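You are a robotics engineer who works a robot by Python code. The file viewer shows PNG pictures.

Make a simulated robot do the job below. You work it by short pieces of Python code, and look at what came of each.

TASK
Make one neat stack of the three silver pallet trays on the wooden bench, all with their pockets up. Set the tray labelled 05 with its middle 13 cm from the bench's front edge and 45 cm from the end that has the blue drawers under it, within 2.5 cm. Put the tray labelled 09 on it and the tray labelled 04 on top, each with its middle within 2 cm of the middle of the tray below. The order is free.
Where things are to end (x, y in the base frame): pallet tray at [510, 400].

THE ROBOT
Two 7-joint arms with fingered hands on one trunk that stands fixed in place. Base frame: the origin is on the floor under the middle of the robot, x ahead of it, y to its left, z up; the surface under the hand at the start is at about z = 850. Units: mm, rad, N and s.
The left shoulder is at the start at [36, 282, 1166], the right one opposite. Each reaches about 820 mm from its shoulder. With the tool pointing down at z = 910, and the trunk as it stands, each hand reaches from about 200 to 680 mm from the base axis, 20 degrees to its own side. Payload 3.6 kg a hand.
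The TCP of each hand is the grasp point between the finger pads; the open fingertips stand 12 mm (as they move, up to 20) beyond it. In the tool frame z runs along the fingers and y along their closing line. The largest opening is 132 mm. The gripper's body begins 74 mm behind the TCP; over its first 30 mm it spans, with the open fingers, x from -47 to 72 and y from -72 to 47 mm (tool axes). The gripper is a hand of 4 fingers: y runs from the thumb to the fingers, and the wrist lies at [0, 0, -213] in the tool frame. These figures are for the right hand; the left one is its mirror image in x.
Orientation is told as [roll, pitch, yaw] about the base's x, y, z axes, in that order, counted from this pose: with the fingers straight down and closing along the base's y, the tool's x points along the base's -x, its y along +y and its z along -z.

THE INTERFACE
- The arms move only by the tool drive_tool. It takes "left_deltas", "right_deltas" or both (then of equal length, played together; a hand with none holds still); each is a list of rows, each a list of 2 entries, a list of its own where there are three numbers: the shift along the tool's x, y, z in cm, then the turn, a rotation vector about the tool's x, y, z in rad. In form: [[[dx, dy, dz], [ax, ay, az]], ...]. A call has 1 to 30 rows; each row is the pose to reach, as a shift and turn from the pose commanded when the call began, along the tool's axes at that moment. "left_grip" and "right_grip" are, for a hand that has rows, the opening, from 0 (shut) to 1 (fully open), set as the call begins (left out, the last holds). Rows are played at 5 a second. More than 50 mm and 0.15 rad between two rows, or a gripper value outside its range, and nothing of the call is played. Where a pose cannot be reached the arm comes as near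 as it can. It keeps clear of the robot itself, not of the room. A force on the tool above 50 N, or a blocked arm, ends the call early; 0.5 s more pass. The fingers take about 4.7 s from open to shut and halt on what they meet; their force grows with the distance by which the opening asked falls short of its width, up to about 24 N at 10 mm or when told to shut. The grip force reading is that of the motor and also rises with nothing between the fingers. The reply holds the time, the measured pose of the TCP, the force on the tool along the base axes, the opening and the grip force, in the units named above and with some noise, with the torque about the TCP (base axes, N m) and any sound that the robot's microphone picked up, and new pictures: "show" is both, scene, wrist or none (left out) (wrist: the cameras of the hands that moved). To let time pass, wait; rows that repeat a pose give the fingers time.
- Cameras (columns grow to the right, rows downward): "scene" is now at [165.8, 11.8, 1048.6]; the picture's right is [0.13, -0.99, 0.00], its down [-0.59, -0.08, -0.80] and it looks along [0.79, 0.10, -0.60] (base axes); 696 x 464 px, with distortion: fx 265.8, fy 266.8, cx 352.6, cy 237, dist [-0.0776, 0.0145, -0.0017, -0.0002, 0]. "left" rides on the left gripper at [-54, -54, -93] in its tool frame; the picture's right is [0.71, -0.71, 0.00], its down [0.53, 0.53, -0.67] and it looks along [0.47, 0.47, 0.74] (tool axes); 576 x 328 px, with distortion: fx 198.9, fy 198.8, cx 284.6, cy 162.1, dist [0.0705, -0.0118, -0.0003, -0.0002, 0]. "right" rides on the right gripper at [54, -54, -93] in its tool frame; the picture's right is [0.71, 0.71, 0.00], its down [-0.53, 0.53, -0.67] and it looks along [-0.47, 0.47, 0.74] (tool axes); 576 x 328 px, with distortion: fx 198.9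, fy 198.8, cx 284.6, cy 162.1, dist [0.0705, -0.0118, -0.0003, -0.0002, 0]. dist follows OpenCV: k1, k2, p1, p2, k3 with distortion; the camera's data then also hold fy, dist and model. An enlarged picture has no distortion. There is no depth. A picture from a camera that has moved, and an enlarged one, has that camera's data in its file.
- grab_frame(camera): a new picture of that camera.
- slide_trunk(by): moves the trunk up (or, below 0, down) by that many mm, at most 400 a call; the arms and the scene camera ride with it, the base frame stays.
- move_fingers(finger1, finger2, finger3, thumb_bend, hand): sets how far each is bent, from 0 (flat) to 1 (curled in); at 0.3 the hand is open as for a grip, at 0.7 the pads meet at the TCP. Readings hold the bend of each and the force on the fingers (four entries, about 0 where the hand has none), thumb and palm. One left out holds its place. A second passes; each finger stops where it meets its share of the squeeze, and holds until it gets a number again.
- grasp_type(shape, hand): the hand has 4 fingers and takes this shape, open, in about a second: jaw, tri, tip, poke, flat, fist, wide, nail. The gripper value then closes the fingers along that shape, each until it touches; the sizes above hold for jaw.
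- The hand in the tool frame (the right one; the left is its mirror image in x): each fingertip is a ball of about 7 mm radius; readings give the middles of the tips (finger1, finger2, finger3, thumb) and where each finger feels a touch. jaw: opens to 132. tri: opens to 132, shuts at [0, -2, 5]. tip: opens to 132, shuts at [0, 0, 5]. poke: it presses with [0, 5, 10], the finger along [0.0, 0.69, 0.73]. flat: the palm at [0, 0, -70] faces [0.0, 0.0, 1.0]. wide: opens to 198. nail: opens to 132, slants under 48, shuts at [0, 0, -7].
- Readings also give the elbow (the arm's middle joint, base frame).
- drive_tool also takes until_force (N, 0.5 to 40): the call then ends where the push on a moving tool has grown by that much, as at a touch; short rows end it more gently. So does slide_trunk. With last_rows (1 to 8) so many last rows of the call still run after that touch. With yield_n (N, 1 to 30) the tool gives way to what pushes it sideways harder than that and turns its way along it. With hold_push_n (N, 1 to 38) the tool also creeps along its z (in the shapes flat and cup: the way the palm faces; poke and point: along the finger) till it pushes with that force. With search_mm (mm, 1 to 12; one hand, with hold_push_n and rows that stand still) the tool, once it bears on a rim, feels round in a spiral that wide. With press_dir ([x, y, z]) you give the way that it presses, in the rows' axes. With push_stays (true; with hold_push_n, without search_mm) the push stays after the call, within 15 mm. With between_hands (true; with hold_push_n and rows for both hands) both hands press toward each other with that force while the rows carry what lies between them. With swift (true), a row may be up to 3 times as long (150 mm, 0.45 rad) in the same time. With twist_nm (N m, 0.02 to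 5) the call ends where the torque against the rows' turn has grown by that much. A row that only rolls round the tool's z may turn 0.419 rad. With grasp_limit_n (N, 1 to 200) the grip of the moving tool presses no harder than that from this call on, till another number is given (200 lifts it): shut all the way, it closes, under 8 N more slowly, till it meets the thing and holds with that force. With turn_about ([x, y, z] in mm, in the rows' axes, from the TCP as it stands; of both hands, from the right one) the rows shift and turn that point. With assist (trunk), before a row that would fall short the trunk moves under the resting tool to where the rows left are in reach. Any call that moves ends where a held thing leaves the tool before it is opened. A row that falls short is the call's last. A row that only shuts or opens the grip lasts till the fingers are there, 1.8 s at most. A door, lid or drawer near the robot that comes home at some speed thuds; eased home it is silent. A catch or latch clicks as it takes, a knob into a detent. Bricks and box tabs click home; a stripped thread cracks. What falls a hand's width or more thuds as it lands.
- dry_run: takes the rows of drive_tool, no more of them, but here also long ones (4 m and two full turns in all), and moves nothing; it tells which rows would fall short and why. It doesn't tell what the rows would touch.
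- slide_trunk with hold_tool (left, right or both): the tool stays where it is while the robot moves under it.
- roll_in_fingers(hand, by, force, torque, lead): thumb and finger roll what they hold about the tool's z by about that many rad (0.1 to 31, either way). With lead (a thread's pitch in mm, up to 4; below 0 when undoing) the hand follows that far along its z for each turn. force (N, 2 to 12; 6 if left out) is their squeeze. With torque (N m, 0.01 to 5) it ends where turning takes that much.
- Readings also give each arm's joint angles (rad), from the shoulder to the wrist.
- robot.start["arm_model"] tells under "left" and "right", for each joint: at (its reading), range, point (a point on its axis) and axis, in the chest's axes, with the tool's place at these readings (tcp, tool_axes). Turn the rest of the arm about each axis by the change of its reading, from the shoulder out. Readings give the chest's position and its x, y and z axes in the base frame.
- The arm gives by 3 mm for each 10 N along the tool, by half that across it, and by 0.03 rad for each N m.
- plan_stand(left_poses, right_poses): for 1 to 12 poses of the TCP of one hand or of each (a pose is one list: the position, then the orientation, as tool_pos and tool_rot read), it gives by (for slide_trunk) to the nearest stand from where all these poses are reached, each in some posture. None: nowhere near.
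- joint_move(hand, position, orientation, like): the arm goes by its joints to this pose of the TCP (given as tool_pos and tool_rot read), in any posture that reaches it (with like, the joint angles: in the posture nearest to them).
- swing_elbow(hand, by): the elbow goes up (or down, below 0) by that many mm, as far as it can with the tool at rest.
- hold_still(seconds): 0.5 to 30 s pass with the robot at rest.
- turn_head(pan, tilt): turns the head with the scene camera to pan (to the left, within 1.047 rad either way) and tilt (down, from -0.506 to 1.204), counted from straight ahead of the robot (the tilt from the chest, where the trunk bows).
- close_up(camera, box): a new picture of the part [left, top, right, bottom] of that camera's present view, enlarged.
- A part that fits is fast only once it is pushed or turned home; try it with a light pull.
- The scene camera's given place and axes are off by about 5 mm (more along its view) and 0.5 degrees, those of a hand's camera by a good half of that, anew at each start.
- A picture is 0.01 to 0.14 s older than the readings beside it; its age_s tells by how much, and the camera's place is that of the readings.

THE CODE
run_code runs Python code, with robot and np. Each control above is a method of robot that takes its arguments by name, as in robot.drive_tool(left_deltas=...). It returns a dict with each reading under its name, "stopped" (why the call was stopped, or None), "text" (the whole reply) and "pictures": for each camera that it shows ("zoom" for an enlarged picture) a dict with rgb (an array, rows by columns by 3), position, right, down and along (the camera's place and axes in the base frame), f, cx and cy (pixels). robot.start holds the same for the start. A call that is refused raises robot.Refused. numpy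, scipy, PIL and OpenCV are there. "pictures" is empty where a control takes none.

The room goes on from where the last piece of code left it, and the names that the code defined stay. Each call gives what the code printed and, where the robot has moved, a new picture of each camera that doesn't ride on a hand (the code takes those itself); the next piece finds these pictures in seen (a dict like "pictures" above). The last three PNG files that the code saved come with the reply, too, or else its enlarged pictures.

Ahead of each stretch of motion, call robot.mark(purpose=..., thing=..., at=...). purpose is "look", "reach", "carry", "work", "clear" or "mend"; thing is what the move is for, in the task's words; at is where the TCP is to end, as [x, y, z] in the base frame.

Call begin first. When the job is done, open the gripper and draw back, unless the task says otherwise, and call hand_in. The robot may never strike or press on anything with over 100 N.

Request:
begin()

```text
The code runs in /workdir/runs/start0.
time: 0.0
left_tool_pos: [371.5, 474.0, 1052.8]
left_tool_rot: [0.0, 0.002, 0.0]
left_force: [-0.8, 0.2, 0.7]
left_torque: [-0.03, -0.01, 0.01]
left_opening: 132.0
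left_grip_force: 0.0
left_shape: jaw
left_bend: [0.3, 0.3, 0.3, 0.3]
left_finger forces: [0.0, 0.1, 0.1, 0.1, 0.1, 0.0]
left_fingertips: [[-73.5, -0.4, 5.7], [0.2, 73.3, 4.7], [72.9, 0.0, 5.1], [0.6, -73.1, 5.6]]
left_joint angles: [0.592, 1.585, -0.251, 1.892, -1.422, 1.826, -1.063]
left_elbow: [110.9, 584.4, 1191.9]
right_tool_pos: [411.8, 73.9, 1093.9]
right_tool_rot: [0.002, 0.0, 0.0]
right_force: [-0.5, -0.6, -0.3]
right_torque: [0.0, 0.0, 0.04]
right_opening: 132.0
right_grip_force: 0.0
right_shape: jaw
right_bend: [0.3, 0.3, 0.3, 0.3]
right_finger forces: [0.1, 0.1, 0.0, 0.0, 0.1, 0.0]
right_fingertips: [[72.6, 0.1, 4.8], [-0.1, 72.2, 4.8], [-71.8, -0.2, 5.5], [0.2, -73.1, 5.0]]
right_joint angles: [1.733, 0.164, -0.953, 1.246, 1.56, -1.885, -0.134]
right_elbow: [344.0, -194.0, 1218.9]
trunk travel left (down, up): [-439.0, 237.0]
chest position: [6.7, -0.2, 1161.4]
chest axes: [[0.9997, -0.0004, -0.025], [0.0004, 1.0, -0.0001], [0.025, 0.0001, 0.9997]]
head pan, tilt: [0.131, 0.642]
at 0 s; pictures: scene
```

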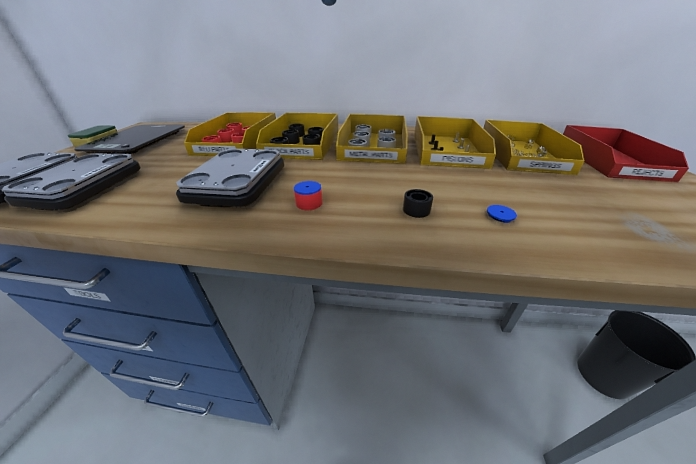

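```python
from PIL import Image
import json
print(robot.start.keys())
for k,v in robot.start.items():
    if k not in ('pictures','text'): print(k, v)
def save(p,name,scale=1):
    im=Image.fromarray(p['rgb'])
    if scale!=1: im=im.resize((int(im.width*scale),int(im.height*scale)),Image.LANCZOS)
    im.save(name)
L0=robot.grab_frame(camera='left'); R0=robot.grab_frame(camera='right')
print(L0['text'])
pl=L0['pictures']['left']; pr=R0['pictures']['right']
print({k:v for k,v in pl.items() if k!='rgb'})
save(pl,'l.png',2); save(pr,'r.png',2)
```

```text
dict_keys(['stopped', 'text', 'time', 'left_tool_pos', 'left_tool_rot', 'left_force', 'left_torque', 'left_opening', 'left_grip_force', 'left_shape', 'left_bend', 'left_finger forces', 'left_fingertips', 'left_joint angles', 'left_elbow', 'right_tool_pos', 'right_tool_rot', 'right_force', 'right_torque', 'right_opening', 'right_grip_force', 'right_shape', 'right_bend', 'right_finger forces', 'right_fingertips', 'right_joint angles', 'right_elbow', 'trunk travel left (down, up)', 'chest position', 'chest axes', 'head pan, tilt', 'pictures', 'arm_model'])
stopped None
time 0.0
left_tool_pos [371.5, 474.0, 1052.8]
left_tool_rot [0.0, 0.002, 0.0]
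left_force [-0.8, 0.2, 0.7]
left_torque [-0.03, -0.01, 0.01]
left_opening 132.0
left_grip_force 0.0
left_shape jaw
left_bend [0.3, 0.3, 0.3, 0.3]
left_finger forces [0.0, 0.1, 0.1, 0.1, 0.1, 0.0]
left_fingertips [[-73.5, -0.4, 5.7], [0.2, 73.3, 4.7], [72.9, 0.0, 5.1], [0.6, -73.1, 5.6]]
left_joint angles [0.592, 1.585, -0.251, 1.892, -1.422, 1.826, -1.063]
left_elbow [110.9, 584.4, 1191.9]
right_tool_pos [411.8, 73.9, 1093.9]
right_tool_rot [0.002, 0.0, 0.0]
right_force [-0.5, -0.6, -0.3]
right_torque [0.0, 0.0, 0.04]
right_opening 132.0
right_grip_force 0.0
right_shape jaw
right_bend [0.3, 0.3, 0.3, 0.3]
right_finger forces [0.1, 0.1, 0.0, 0.0, 0.1, 0.0]
right_fingertips [[72.6, 0.1, 4.8], [-0.1, 72.2, 4.8], [-71.8, -0.2, 5.5], [0.2, -73.1, 5.0]]
right_joint angles [1.733, 0.164, -0.953, 1.246, 1.56, -1.885, -0.134]
right_elbow [344.0, -194.0, 1218.9]
trunk travel left (down, up) [-439.0, 237.0]
chest position [6.7, -0.2, 1161.4]
chest axes [[0.9997, -0.0004, -0.025], [0.0004, 1.0, -0.0001], [0.025, 0.0001, 0.9997]]
head pan, tilt [0.131, 0.642]
arm_model {'left': {'at': [0.59132, 1.58546, -0.2508, 1.89211, -1.42209, 1.82474, -1.06273], 'range': [[-1.15192, 2.96706], [-0.40143, 2.56563], [-2.56563, 2.56563], [0.03491, 2.51327], [-2.86234, 2.86234], [-2.00713, 2.00713], [-3.00197, 3.00197]], 'point': [[19.0, 214.5, 1.5], [30.2, 281.5, 4.8], [44.9, 373.8, 10.4], [106.5, 584.2, 32.6], [196.8, 566.5, 62.2], [361.1, 474.4, 115.5], [362.5, 474.4, 60.6]], 'axis': [[0.0002, -0.9553, -0.2956], [0.8298, -0.1648, 0.5332], [-0.1568, -0.9858, -0.0605], [0.3129, 0.0086, -0.9497], [-0.8393, 0.4706, -0.2723], [0.4861, 0.8738, 0.012], [-0.0249, 0.0001, 0.9997]], 'slides': [False, False, False, False, False, False, False], 'tcp': [366.4, 474.4, -97.3], 'tool_axes': [[-0.9997, -0.0003, -0.0249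], [-0.0003, 1.0, -0.0001], [0.0249, -0.0001, -0.9997]]}, 'right': {'at': [1.73241, 0.16354, -0.95225, 1.24669, 1.55998, -1.88461, -0.13404], 'range': [[-1.15192, 2.96706], [-0.40143, 2.56563], [-2.56563, 2.56563], [0.03491, 2.51327], [-2.86234, 2.86234], [-2.00713, 2.00713], [-3.00197, 3.00197]], 'point': [[19.0, -214.7, 1.5], [38.8, -275.8, 23.8], [130.4, -259.2, 34.3], [338.0, -193.3, 67.5], [377.9, -110.2, 96.7], [401.2, 74.4, 157.8], [402.5, 74.4, 102.8]], 'axis': [[-0.0002, -0.9554, 0.2954], [0.1617, -0.2916, -0.9428], [0.9777, 0.177, 0.1129], [-0.054, -0.3075, 0.95], [0.1191, 0.9426, 0.3119], [0.9908, -0.1333, 0.0246], [0.0248, 0.0002, -0.9997]], 'slides': [False, False, False, False, False, False, False], 'tcp': [406.5, 74.4, -55.1], 'tool_axes': [[-0.9997, -0.0003, -0.0248], [-0.0003, 1.0, 0.0002], [0.0248, 0.0002, -0.9997]]}}
taken
{'position': array([ 425.2,  419.3, 1146.3]), 'right': array([-0.7077, -0.7065,  0.0013]), 'down': array([-0.5251,  0.5272,  0.6681]), 'along': array([-0.4728,  0.4721, -0.7441]), 'f': 198.9, 'cx': 284.6, 'cy': 162.1, 'fy': 198.8, 'dist': array([ 0.0705, -0.0118, -0.0003, -0.0002,  0.    ]), 'model': 'radial', 'age_s': 0.036}
at 0 s; pictures: l.png, r.png
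```

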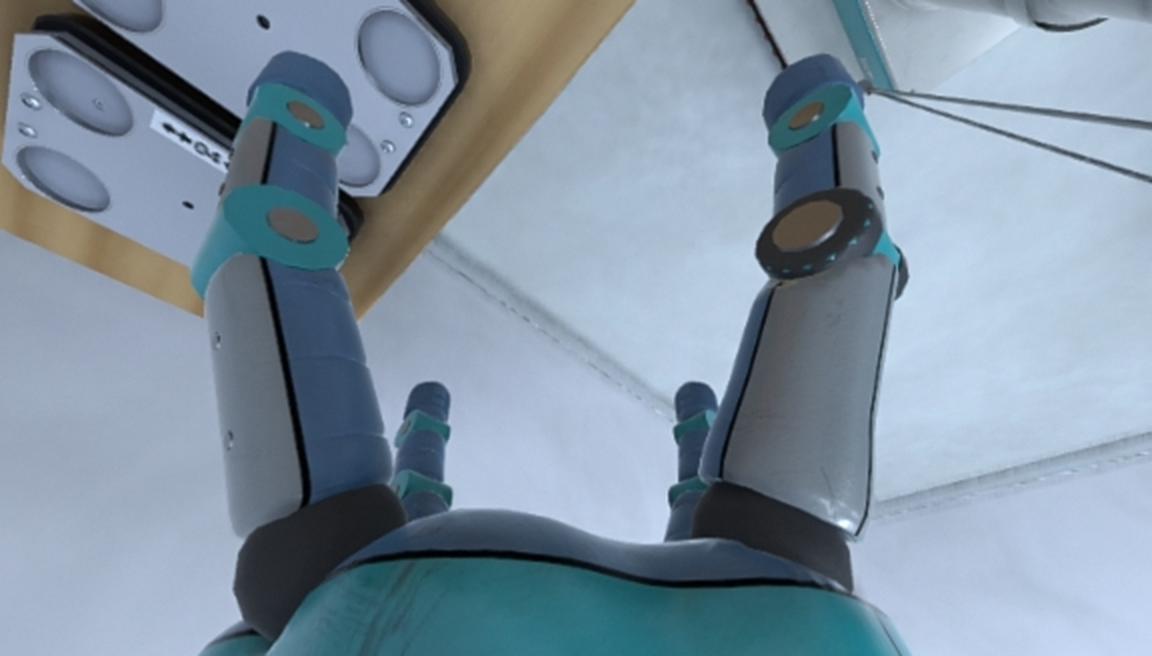

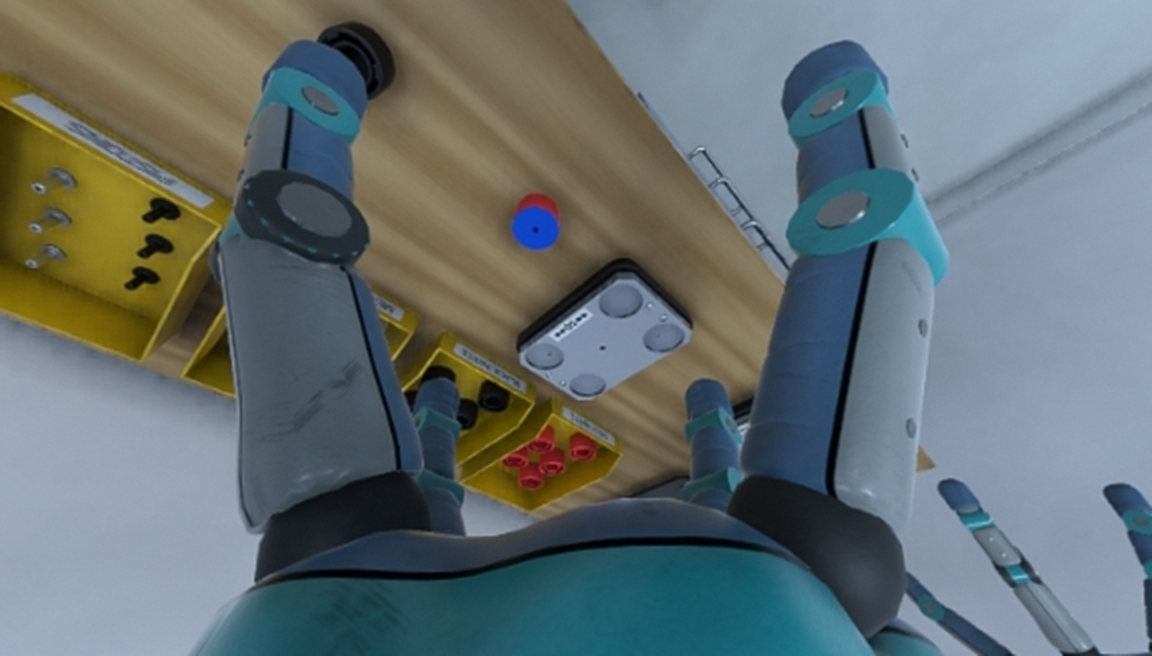

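```python
S0=robot.start['pictures']['scene']
robot.mark(purpose='look',thing='the three pallet trays',at=[371.5,474.0,1052.8])
r=robot.turn_head(pan=0.85,tilt=0.5)
S1=r['pictures']['scene']
print({k:v for k,v in S1.items() if k!='rgb'})
save(S1,'s.png',2)
```

```text
{'position': array([ 138.8,   70.8, 1061.8]), 'right': array([ 7.510e-01, -6.603e-01, -6.000e-04]), 'down': array([-0.3172, -0.3601, -0.8773]), 'along': array([ 0.579 ,  0.6591, -0.4799]), 'f': 265.8, 'cx': 352.6, 'cy': 237.0, 'fy': 266.8, 'dist': array([-0.0776,  0.0145, -0.0017, -0.0002,  0.    ]), 'model': 'radial', 'age_s': 0.028}
at 1 s; pictures: scene, s.png
```

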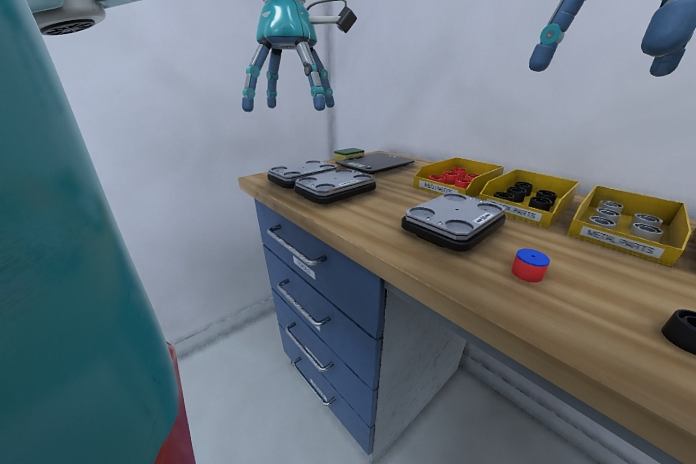

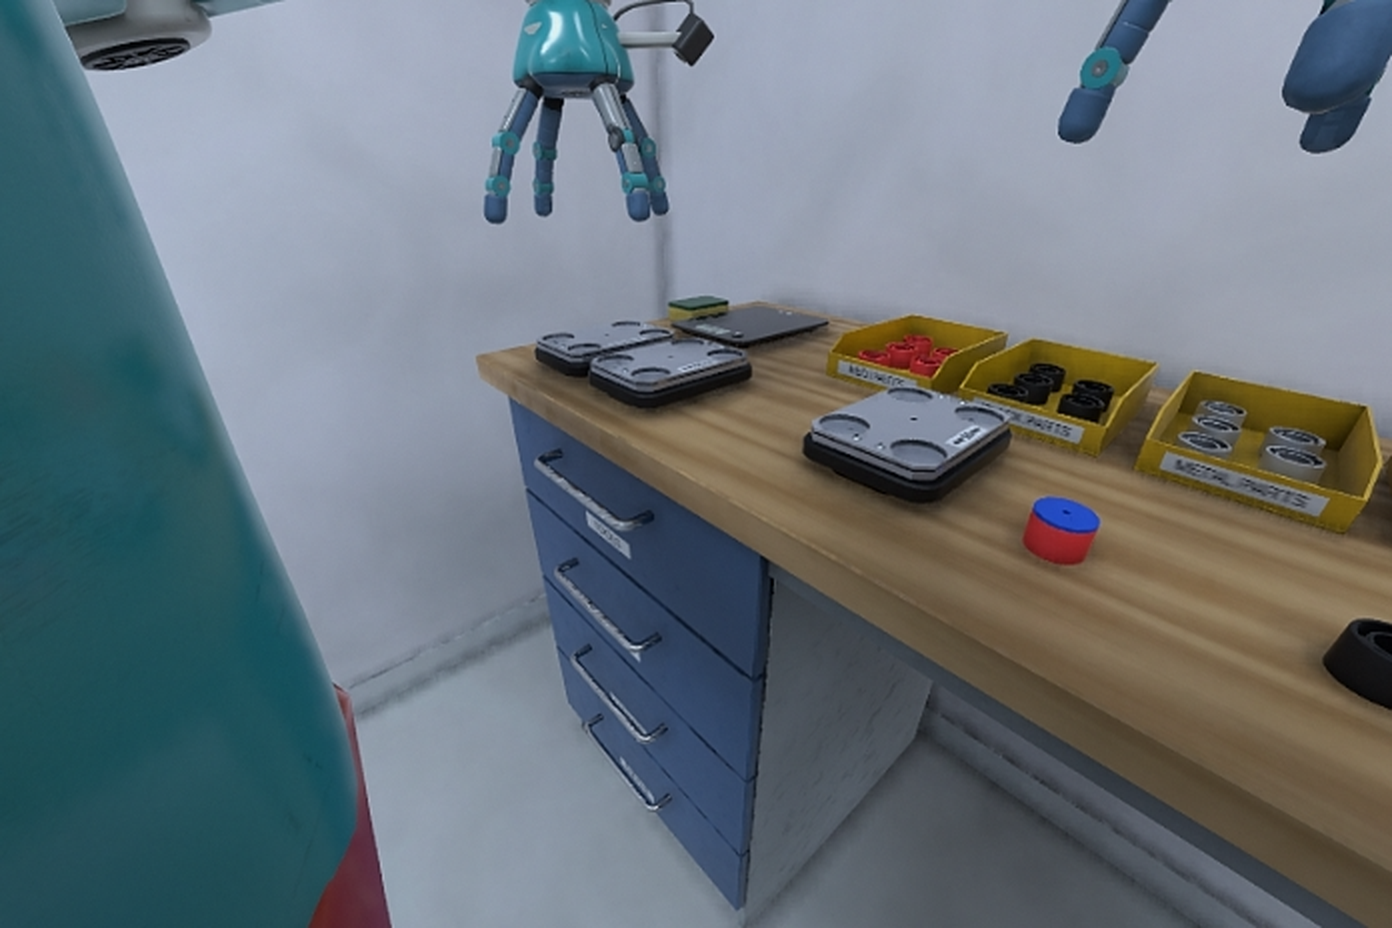

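```python
Z1=robot.close_up(camera='scene',box=[395,180,515,260])['pictures']['zoom']
Z2=robot.close_up(camera='scene',box=[260,140,380,220])['pictures']['zoom']
Z3=robot.close_up(camera='right',box=[245,115,365,210])['pictures']['zoom']
for z in (Z1,Z2,Z3): print(z['rgb'].shape,{k:v for k,v in z.items() if k!='rgb'})
save(Z1,'z1.png',2);save(Z2,'z2.png',2);save(Z3,'z3.png',2)
```

```text
(460, 696, 3) {'position': array([ 138.8,   70.8, 1061.8]), 'right': array([ 7.510e-01, -6.603e-01, -6.000e-04]), 'down': array([-0.3172, -0.3601, -0.8773]), 'along': array([ 0.579 ,  0.6591, -0.4799]), 'f': 1478.1, 'cx': -236.3, 'cy': 325.9, 'age_s': 0.028}
(460, 696, 3) {'position': array([ 138.8,   70.8, 1061.8]), 'right': array([ 7.510e-01, -6.603e-01, -6.000e-04]), 'down': array([-0.3172, -0.3601, -0.8773]), 'along': array([ 0.579 ,  0.6591, -0.4799]), 'f': 1502.8, 'cx': 536.1, 'cy': 555.3, 'age_s': 0.028}
(326, 576, 3) {'position': array([ 357.4,   20.2, 1187.8]), 'right': array([-0.7068,  0.7074,  0.0014]), 'down': array([0.5272, 0.5254, 0.6679]), 'along': array([ 0.4718,  0.4728, -0.7443]), 'f': 686.4, 'cx': 218.8, 'cy': 161.7, 'age_s': 0.032}
at 1 s; pictures: z1.png, z2.png, z3.png
```

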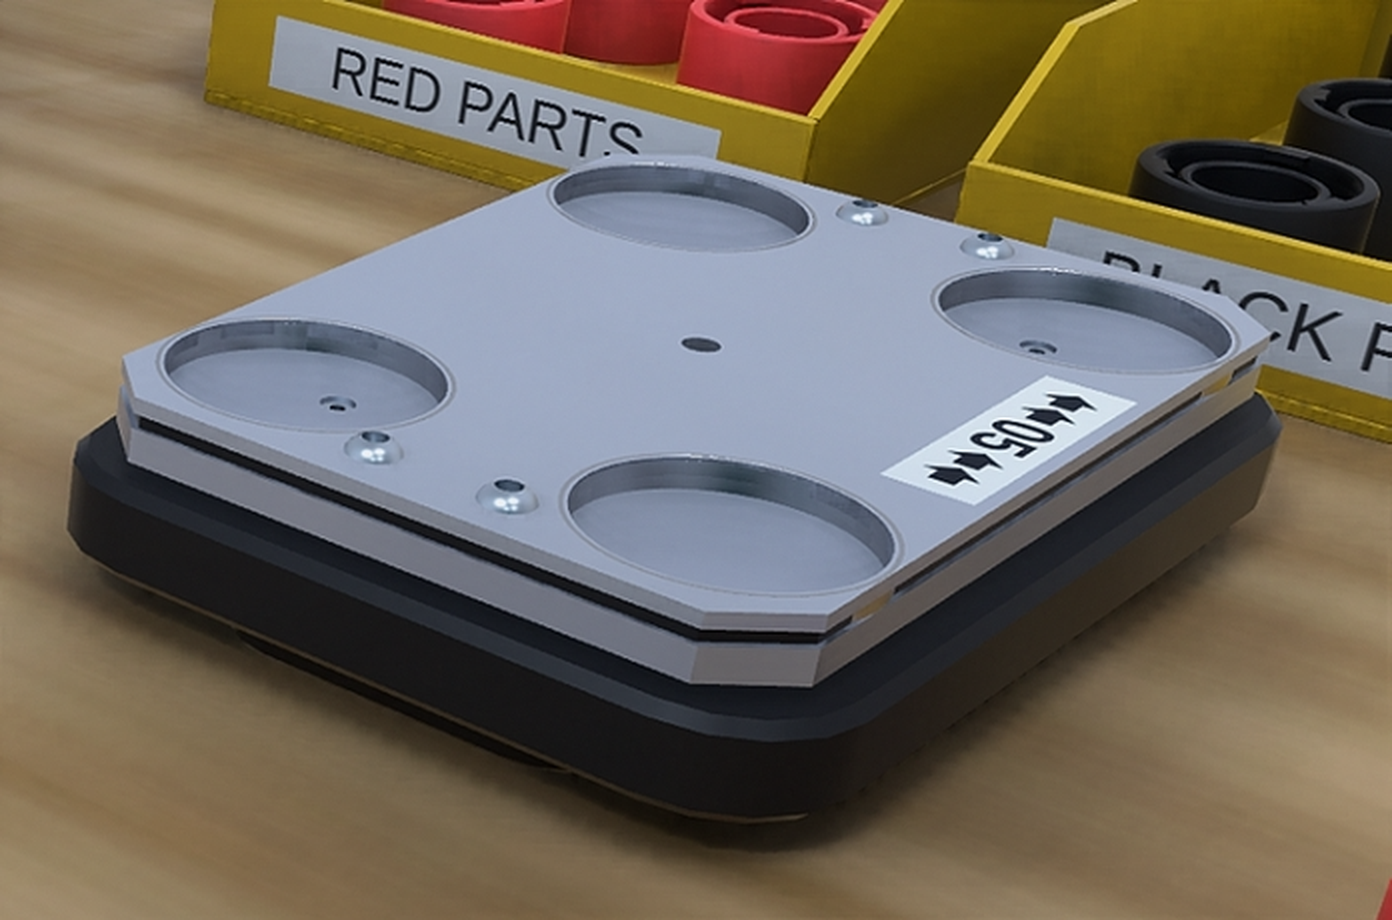

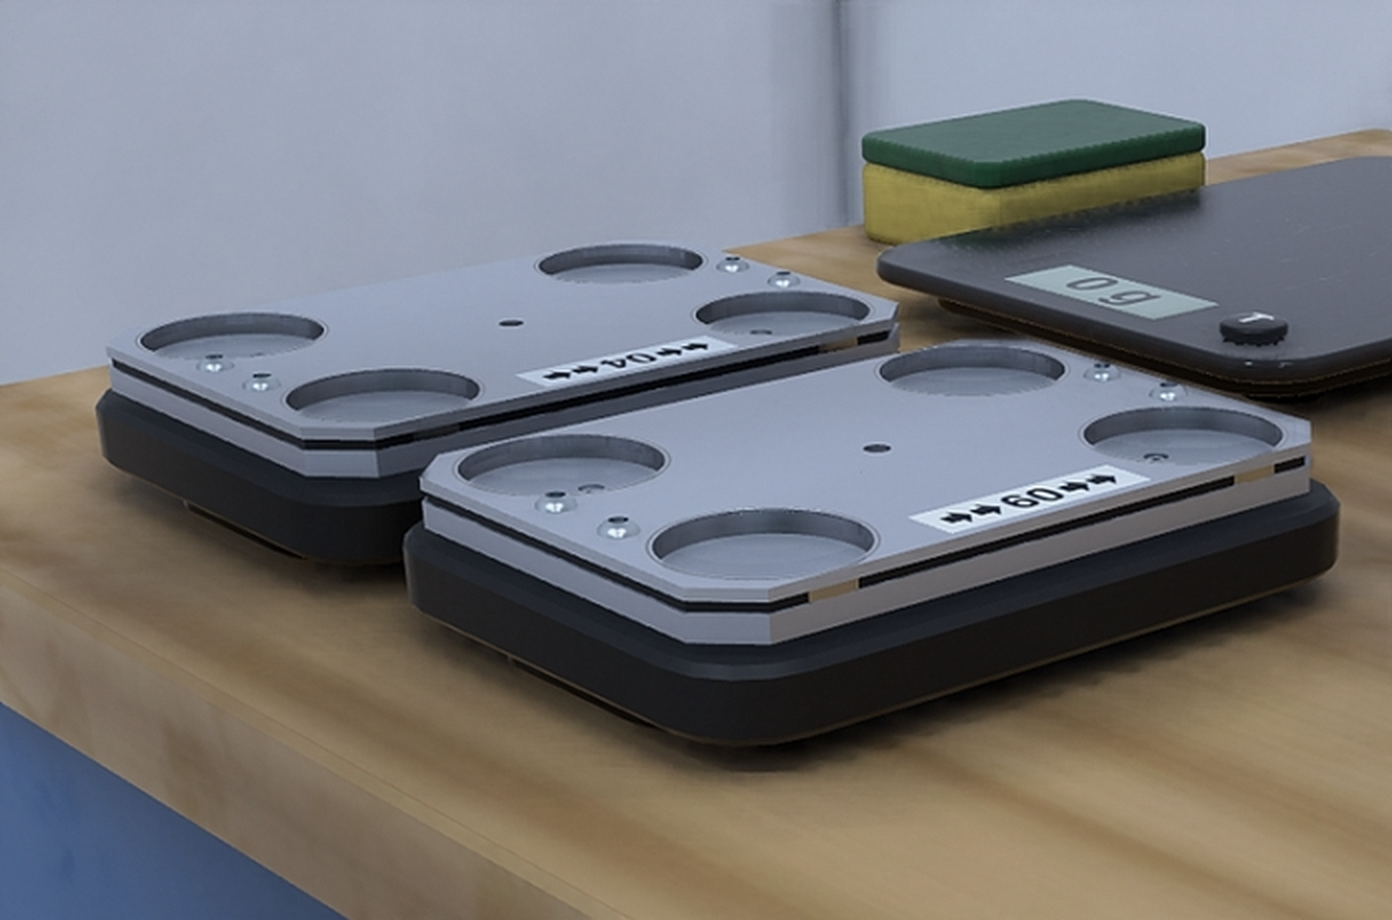

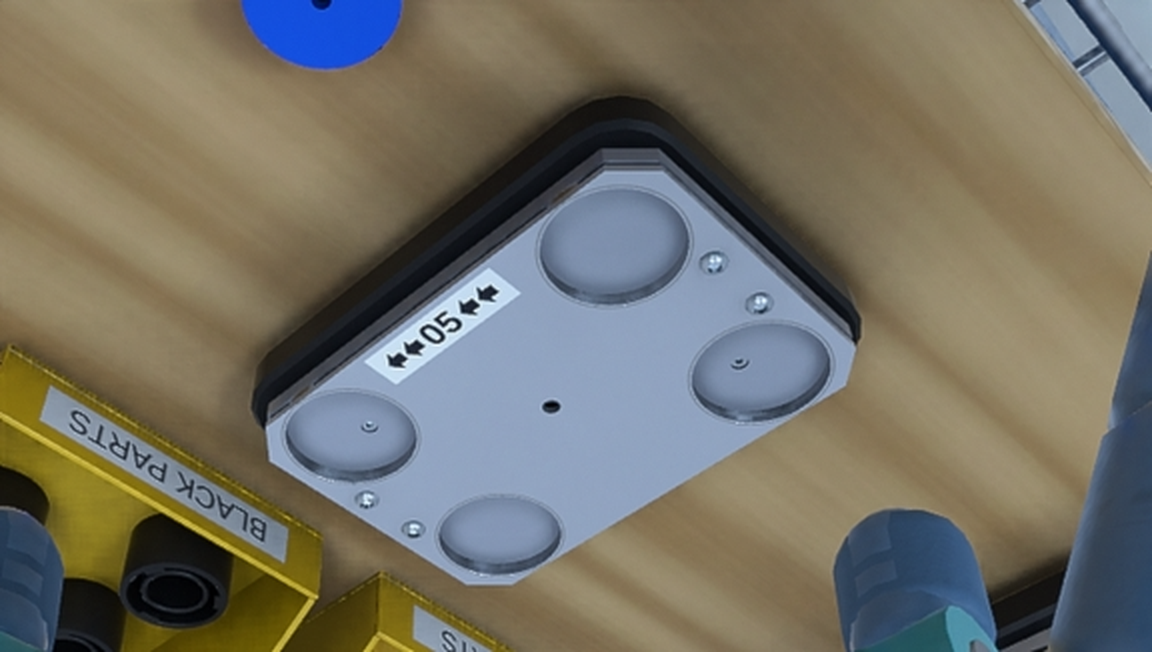

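```python
import cv2
np.set_printoptions(precision=1,suppress=True)
def ray(p,u,v,s=1):
    if s!=1: u=(u+0.5)/s-0.5; v=(v+0.5)/s-0.5
    K=np.array([[p['f'],0,p['cx']],[0,p.get('fy',p['f']),p['cy']],[0,0,1]])
    if 'dist' in p:
        x,y=cv2.undistortPointsIter(np.array([[[u,v]]],float),K,np.array(p['dist']),None,None,(3,100,1e-9))[0,0]
    else: x,y=(u-p['cx'])/p['f'],(v-p['cy'])/p['f']
    d=x*np.array(p['right'])+y*np.array(p['down'])+np.array(p['along'])
    return np.array(p['position'],float),d/np.linalg.norm(d)
def onz(p,u,v,z,s=1):
    o,d=ray(p,u,v,s); return o+d*(z-o[2])/d[2]
def tri(*rs):
    A=np.zeros((3,3));b=np.zeros(3)
    for o,d in rs:
        M=np.eye(3)-np.outer(d,d);A+=M;b+=M@o
    x=np.linalg.solve(A,b)
    return x,[round(float(np.linalg.norm(np.cross(x-o,d))),1) for o,d in rs]
def proj(p,X):
    X=np.atleast_2d(X)-np.array(p['position'])
    c=np.stack([X@np.array(p['right']),X@np.array(p['down']),X@np.array(p['along'])],1)
    K=np.array([[p['f'],0,p['cx']],[0,p.get('fy',p['f']),p['cy']],[0,0,1]])
    return cv2.projectPoints(c,np.zeros(3),np.zeros(3),K,np.array(p.get('dist',np.zeros(5))))[0][:,0]
prs={'hole':((701,344),(551,406)),'scr_fl':((376,437),(761,303)),'scr_fr':((508,485),(714,264)),'scr_bl':((865,205),(414,530)),'scr_br':((989,237),(366,500)),
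'c_fr1':((698,613),(664,169)),'c_fr2':((826,615),(603,170)),'c_fl1':((131,389),(856,345)),'c_fl2':((123,356),(847,384)),'c_br1':((1272,333),(266,427)),'c_br2':((1228,297),(270,461))}
for k,(a,b) in prs.items(): print(k,*tri(ray(Z1,*a,2),ray(Z3,*b,2)))
Z4=robot.close_up(camera='left',box=[0,0,250,165])['pictures']['zoom']
save(Z4,'z4.png',2)
Z5=robot.close_up(camera='scene',box=[225,150,345,230])['pictures']['zoom']
save(Z5,'z5.png',2)
```

```text
hole [549.  264.6 885.5] [2.4, 2.4]
scr_fl [475.2 272.8 889.4] [2.3, 2.3]
scr_fr [476.1 252.2 888.9] [2.5, 2.5]
scr_bl [621.4 275.5 887. ] [2.7, 2.7]
scr_br [621.8 254.  886.9] [3.3, 3.3]
c_fr1 [466.5 218.3 886.3] [2.6, 2.6]
c_fr2 [478.4 207.3 886. ] [2.8, 2.8]
c_fl1 [465.7 307.9 887.9] [2.3, 2.3]
c_fl2 [477.1 319.3 887. ] [1.3, 1.3]
c_br1 [620.2 208.6 884.8] [3.0, 3.0]
c_br2 [631.9 219.9 884.4] [2.8, 2.8]
at 1 s; pictures: z4.png, z5.png
```

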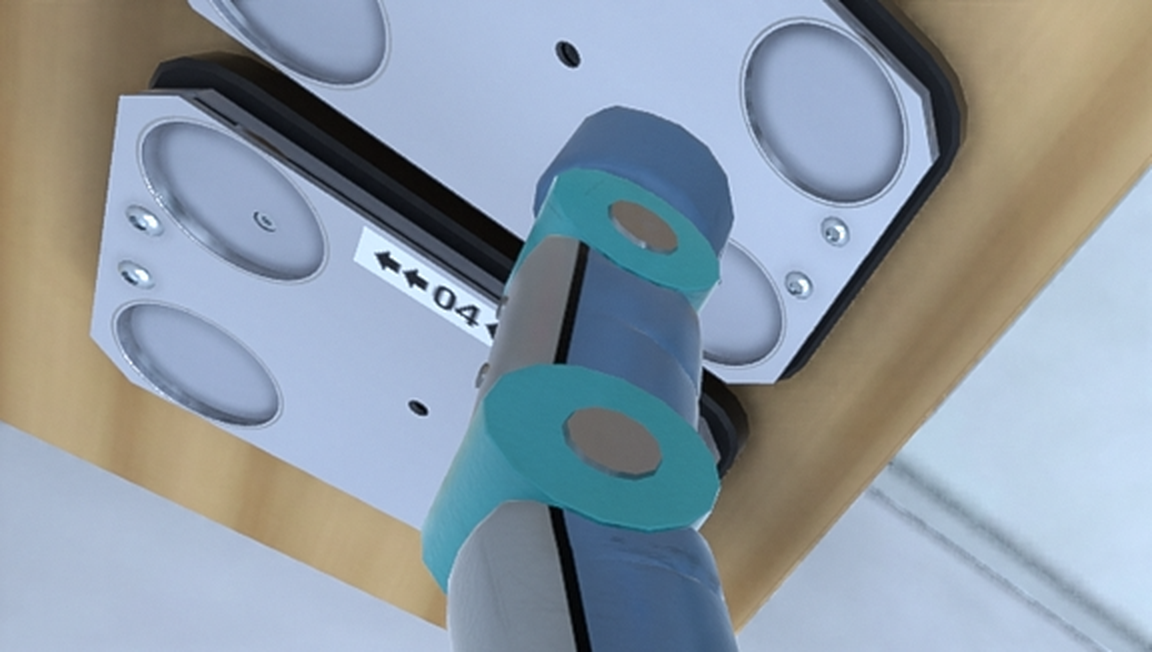

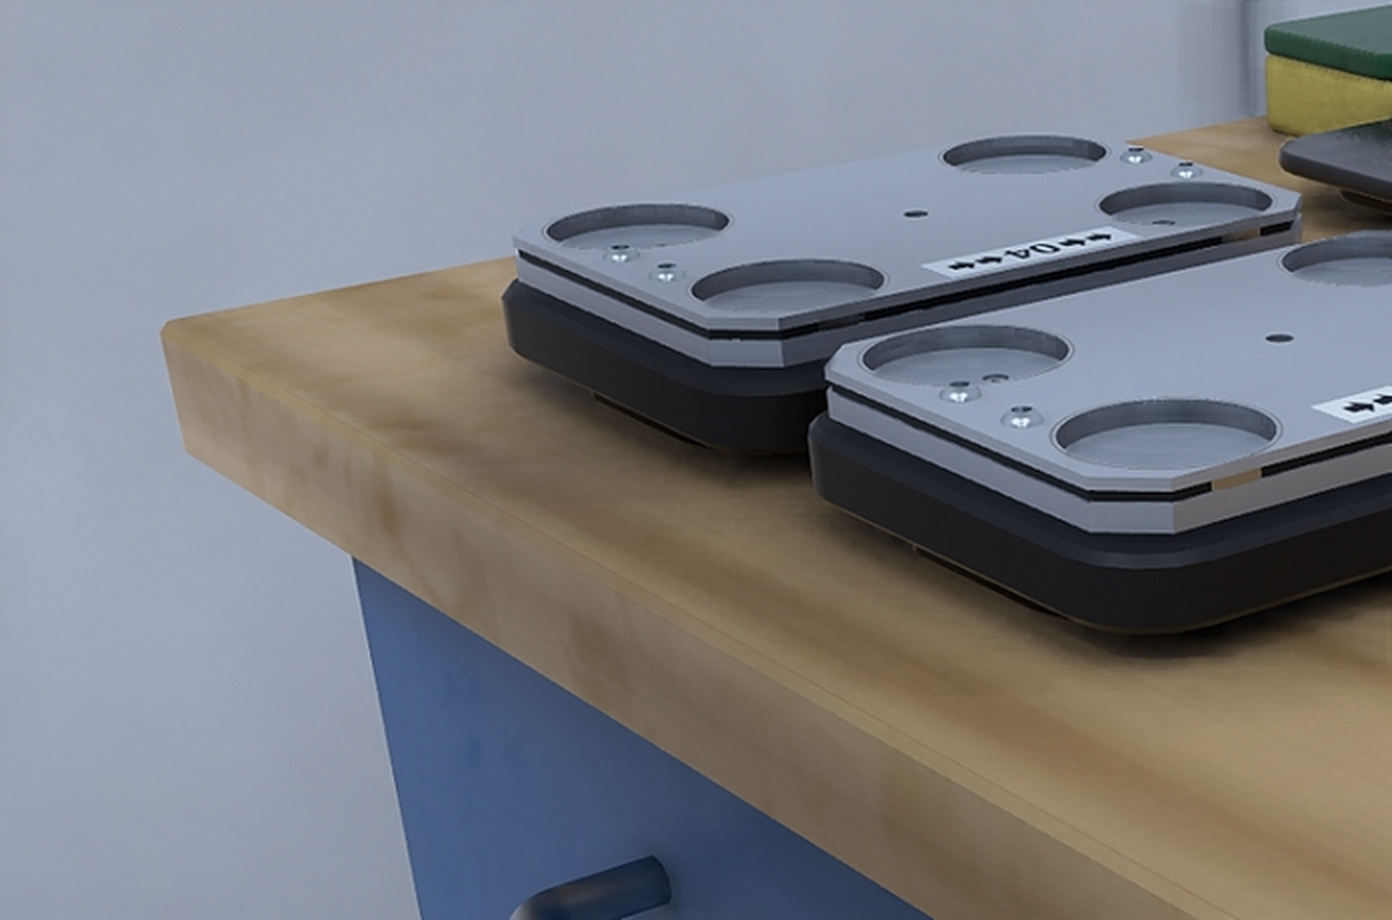

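```python
from scipy.optimize import least_squares
from scipy.spatial.transform import Rotation as Rot
def corr(p,c):
    q=dict(p); R=Rot.from_rotvec(c[3:]).as_matrix()
    q['position']=np.array(p['position'])+c[:3]
    for k in('right','down','along'): q[k]=R@np.array(p[k])
    return q
def feat(name,g):
    a,b,c,sx,sy,sh=g
    return np.array({'hole':(0,0,0),'scr_fl':(-sx,sy,sh),'scr_fr':(-sx,-sy,sh),'scr_bl':(sx,sy,sh),'scr_br':(sx,-sy,sh),
    'c_fr1':(-a,-b+c,0),'c_fr2':(-a+c,-b,0),'c_fl1':(-a,b-c,0),'c_fl2':(-a+c,b,0),'c_br1':(a-c,-b,0),'c_br2':(a,-b+c,0),'c_bl1':(a,b-c,0),'c_bl2':(a-c,b,0)}[name],float)
def W(pose,z,l): return Rot.from_euler('z',pose[2]).apply(l)+np.array([pose[0],pose[1],z])
obs=[]
for k,(a,b) in prs.items(): obs+= [(Z1,0,0,k,a),(Z3,1,0,k,b)]
for k,a in {'hole':(877,448),'scr_fl':(555,495),'scr_fr':(620,520),'scr_bl':(1104,365),'scr_br':(1171,385),'c_fr1':(684,589),'c_fr2':(772,590),'c_fl1':(421,477),'c_fl2':(438,455),'c_br1':(1311,441),'c_br2':(1310,420)}.items(): obs.append((Z2,0,1,k,a))
for k,a in {'hole':(511,323),'scr_fl':(213,357),'scr_fr':(261,376),'scr_bl':(733,258),'scr_br':(783,273),'c_fr1':(303,429),'c_fr2':(375,428),'c_fl1':(107,346),'c_br1':(892,317),'c_br2':(899,303)}.items(): obs.append((Z2,0,2,k,a))
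for k,a in {'hole':(568,54),'scr_fl':(796,287),'scr_fr':(833,232),'c_fr1':(935,157),'c_fr2':(921,99),'c_fl1':(774,383)}.items(): obs.append((Z4,2,1,k,a))
for k,a in {'hole':(418,408),'scr_br':(138,221),'scr_bl':(129,275),'c_br1':(181,96),'c_br2':(120,96),'c_bl1':(90,336)}.items(): obs.append((Z4,2,2,k,a))
def res(x):
    cams=x[:18].reshape(3,6); poses=x[18:27].reshape(3,3); z=x[27]; g=x[28:34]
    out=[]
    for p,ci,ti,k,uv in obs:
        out+=list((proj(corr(p,cams[ci]),W(poses[ti],z,feat(k,g)))[0]-((np.array(uv)+.5)/2-.5))/0.8)
    for i,(sp,sr) in enumerate([(5,.008),(3,.005),(3,.005)]): out+=list(cams[i,:3]/sp)+list(cams[i,3:]/sr)
    return np.array(out)
x0=np.r_[np.zeros(18),549,264,0,490,550,0,500,690,0,886,83,56,11,73,10,3]
sol=least_squares(res,x0,x_scale=np.r_[[1,1,1,.003,.003,.003]*3,[1,1,.01]*3,np.ones(7)])
x=sol.x; np.set_printoptions(precision=3,suppress=True)
cams=x[:18].reshape(3,6);poses=x[18:27].reshape(3,3);zt=x[27];g=x[28:34]
sd=np.sqrt(np.diag(np.linalg.inv(sol.jac.T@sol.jac)))
print(cams,poses,zt,g,np.std(sol.fun),sd[18:],sep='\n')
Z5c=corr(Z5,cams[0]);Z4c=corr(Z4,cams[2]);Z1c=corr(Z1,cams[0]);Z2c=corr(Z2,cams[0]);Z3c=corr(Z3,cams[1]);plc=corr(pl,cams[2]);prc=corr(pr,cams[1]);S1c=corr(S1,cams[0])
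print('corner',tri(ray(Z5c,163,326,2),ray(prc,934,467,2)),onz(Z5c,163,326,850,2))
print('front edge',onz(Z4c,1150,160,850,2),onz(Z4c,740,622,850,2),onz(Z3c,1010,0,850,2),onz(prc,568,0,850,2))
print('end',onz(Z4c,0,420,850,2),onz(Z4c,440,628,850,2))
```

```text
[[-2.948 -5.89   2.325  0.001  0.002 -0.005]
 [ 3.372  1.768 -1.933  0.002 -0.001 -0.005]
 [-2.311  0.353  1.096 -0.002  0.002  0.003]]
[[552.065 261.455  -0.005]
 [510.827 548.224   0.001]
 [510.797 687.812  -0.001]]
886.0093540143281
[80.86  56.747 10.988 71.662 10.793  2.403]
0.9961085818864663
[2.862 2.23  0.003 2.764 3.86  0.004 2.983 5.059 0.004 3.235 0.769 0.541
 0.151 0.684 0.139 0.109]
corner (array([390.082, 868.412, 844.035]), [0.3, 0.3]) [383.01  845.577 850.   ]
front edge [381.993 464.209 850.   ] [384.249 740.628 850.   ] [382.203 262.961 850.   ] [377.738  37.927 850.   ]
end [635.981 844.997 850.   ] [483.823 845.114 850.   ]
at 1 s; pictures: none, as the robot has not moved
```

```python
np.set_printoptions(precision=1,suppress=True)
Z6=robot.close_up(camera='scene',box=[225,20,365,120])['pictures']['zoom']; save(Z6,'z6.png',2)
print({k:v for k,v in Z6.items() if k!='rgb'})
def onplane(p,u,v,ax,val,s=1):
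    o,d=ray(p,u,v,s); return o+d*(val-o[ax])/d[ax]
# silver side at the front-right chamfer corner of 05
for uv in [(698,613),(696,627),(695,641),(691,683)]: print('silver',onplane(Z1c,*uv,0,poses[0,0]-g[0],2))
from PIL import ImageDraw
def rr(a,b,r,n=6):
    P=[]
    for i,(sx,sy) in enumerate([(1,1),(-1,1),(-1,-1),(1,-1)]):
        for t in np.linspace(i*np.pi/2,(i+1)*np.pi/2,n): P.append((sx*(a-r)+r*np.cos(t),sy*(b-r)+r*np.sin(t),0))
    return np.array(P+[P[0]])
def overlay(p,curves,name,s=2):
    im=Image.fromarray((255*(p['rgb']/255.)**0.6).astype(np.uint8)).resize((p['rgb'].shape[1]*s,p['rgb'].shape[0]*s),Image.LANCZOS);d=ImageDraw.Draw(im)
    for C,col in curves: d.line([tuple((q+.5)*s-.5) for q in proj(p,C)],fill=col,width=1)
    im.save(name)
cv=[(W(poses[0],zt-15,rr(86,61.5,16)),'red'),(W(poses[0],zt-30,rr(86,61.5,16)),'lime')]
overlay(Z1c,cv,'o1.png');overlay(Z3c,cv,'o3.png')
```

```text
{'position': array([ 138.8,   70.8, 1061.8]), 'right': array([ 0.8, -0.7, -0. ]), 'down': array([-0.3, -0.4, -0.9]), 'along': array([ 0.6,  0.7, -0.5]), 'f': 1095.8, 'cx': 600.8, 'cy': 946.4, 'age_s': 0.028}
silver [471.2 216.6 885.4]
silver [471.2 216.5 883.4]
silver [471.2 216.2 881.4]
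silver [471.2 215.6 875.5]
at 1 s; pictures: z6.png, o1.png, o3.png
```

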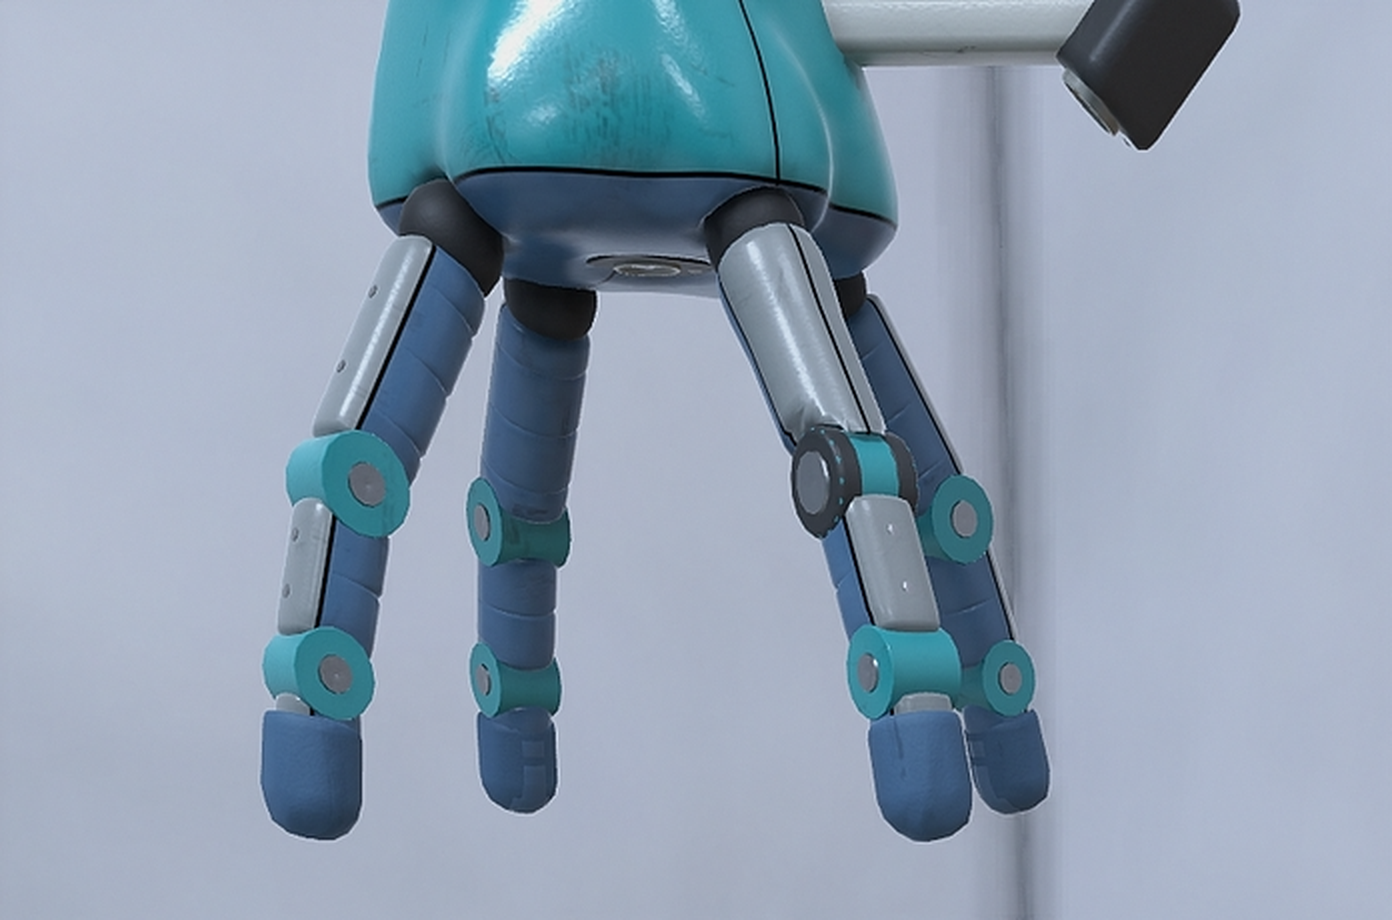

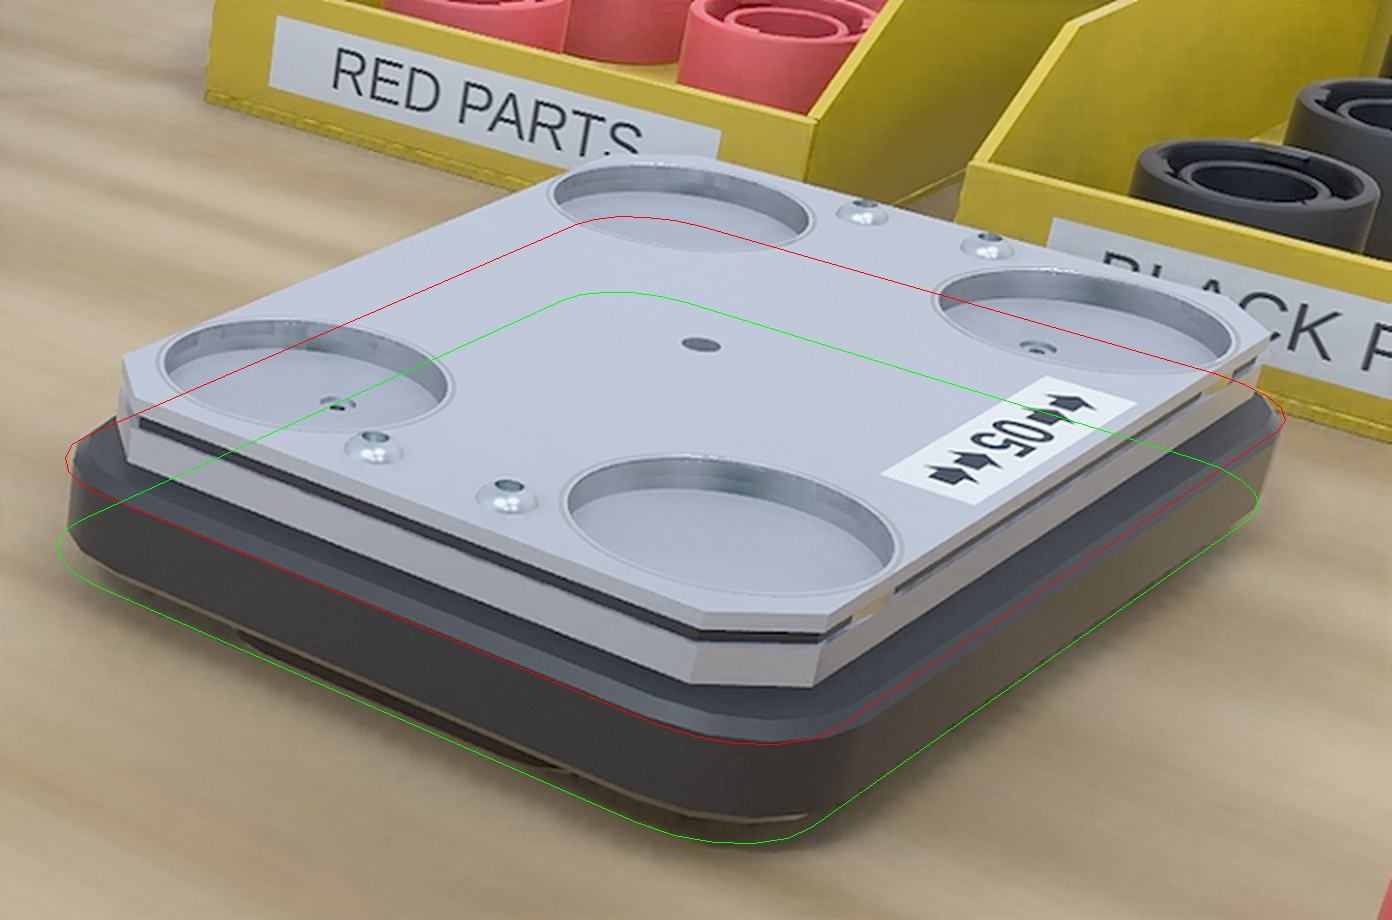

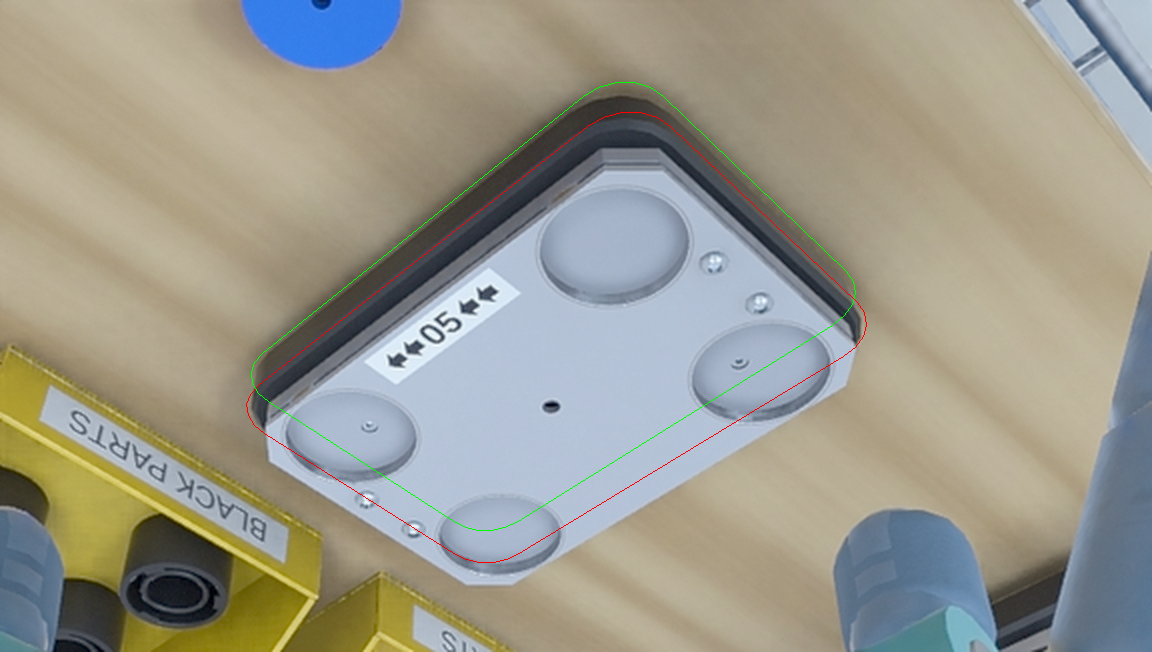

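```python
R0m=np.diag([-1.,1,-1])
def Rm(rpy): return Rot.from_euler('xyz',rpy).as_matrix()@R0m
cmd={'p':np.array([371.5,474.0,1052.8]),'R':Rm([0,0,0])}
def rows_for(ps):
    out=[]
    for p,R in ps:
        out.append([(cmd['R'].T@(np.array(p,float)-cmd['p'])/10).tolist(),Rot.from_matrix(cmd['R'].T@R).as_rotvec().tolist()])
    return out
P={'05':[552,261.5,871],'goal':[510,398,871],'09':[511,548,871],'04':[511,688,871],'04up':[511,688,930],'top':[510,398,1000]}
for k,p in P.items():
    print(k,robot.plan_stand(left_poses=[p+[0,0,0]])['text'])
    print('   ',robot.dry_run(left_deltas=rows_for([(np.array(p)+[0,0,60],Rm([0,0,0])),(p,Rm([0,0,0]))]))['text'])
print(robot.plan_stand(left_poses=[p+[0,0,0] for p in P.values()])['text'])
```

```text
05 by: -100.0
    every row is in reach
left fingertips at the last pose, as now bent (base frame): [[623.0, 262.0, 868.0], [550.0, 335.0, 868.0], [477.0, 262.0, 868.0], [551.0, 189.0, 868.0]]
goal by: -100.0
    every row is in reach
left fingertips at the last pose, as now bent (base frame): [[581.0, 398.0, 868.0], [508.0, 471.0, 868.0], [435.0, 398.0, 868.0], [508.0, 325.0, 868.0]]
09 by: -100.0
    every row is in reach
left fingertips at the last pose, as now bent (base frame): [[582.0, 548.0, 868.0], [509.0, 621.0, 868.0], [436.0, 548.0, 868.0], [509.0, 475.0, 868.0]]
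04 by: None
    left hand would fall short: row 1, 2 (row 1: the arm is stretched; short by 24.0 mm and 0.0 rad; no clear posture reaches the last pose from here; it does with the tool turned by [0.367, -0.367, 0.0] rad about the base axes; with assist the robot looks for a place from which the rows are in reach)
left fingertips at the last pose, as now bent (base frame): [[582.0, 688.0, 868.0], [509.0, 761.0, 868.0], [436.0, 688.0, 868.0], [509.0, 615.0, 868.0]]
04up by: None
    left hand would fall short: row 1, 2 (row 1: the arm is stretched; short by 22.0 mm and 0.0 rad; no clear posture reaches the last pose from here; it does with the tool turned by [0.524, 0.0, 0.0] rad about the base axes; with assist the robot looks for a place from which the rows are in reach)
left fingertips at the last pose, as now bent (base frame): [[582.0, 688.0, 927.0], [509.0, 761.0, 927.0], [436.0, 688.0, 927.0], [509.0, 615.0, 927.0]]
top by: 0.0
    every row is in reach
left fingertips at the last pose, as now bent (base frame): [[581.0, 398.0, 997.0], [508.0, 471.0, 997.0], [435.0, 398.0, 997.0], [508.0, 325.0, 997.0]]
by: None
at 1 s; pictures: scene
```

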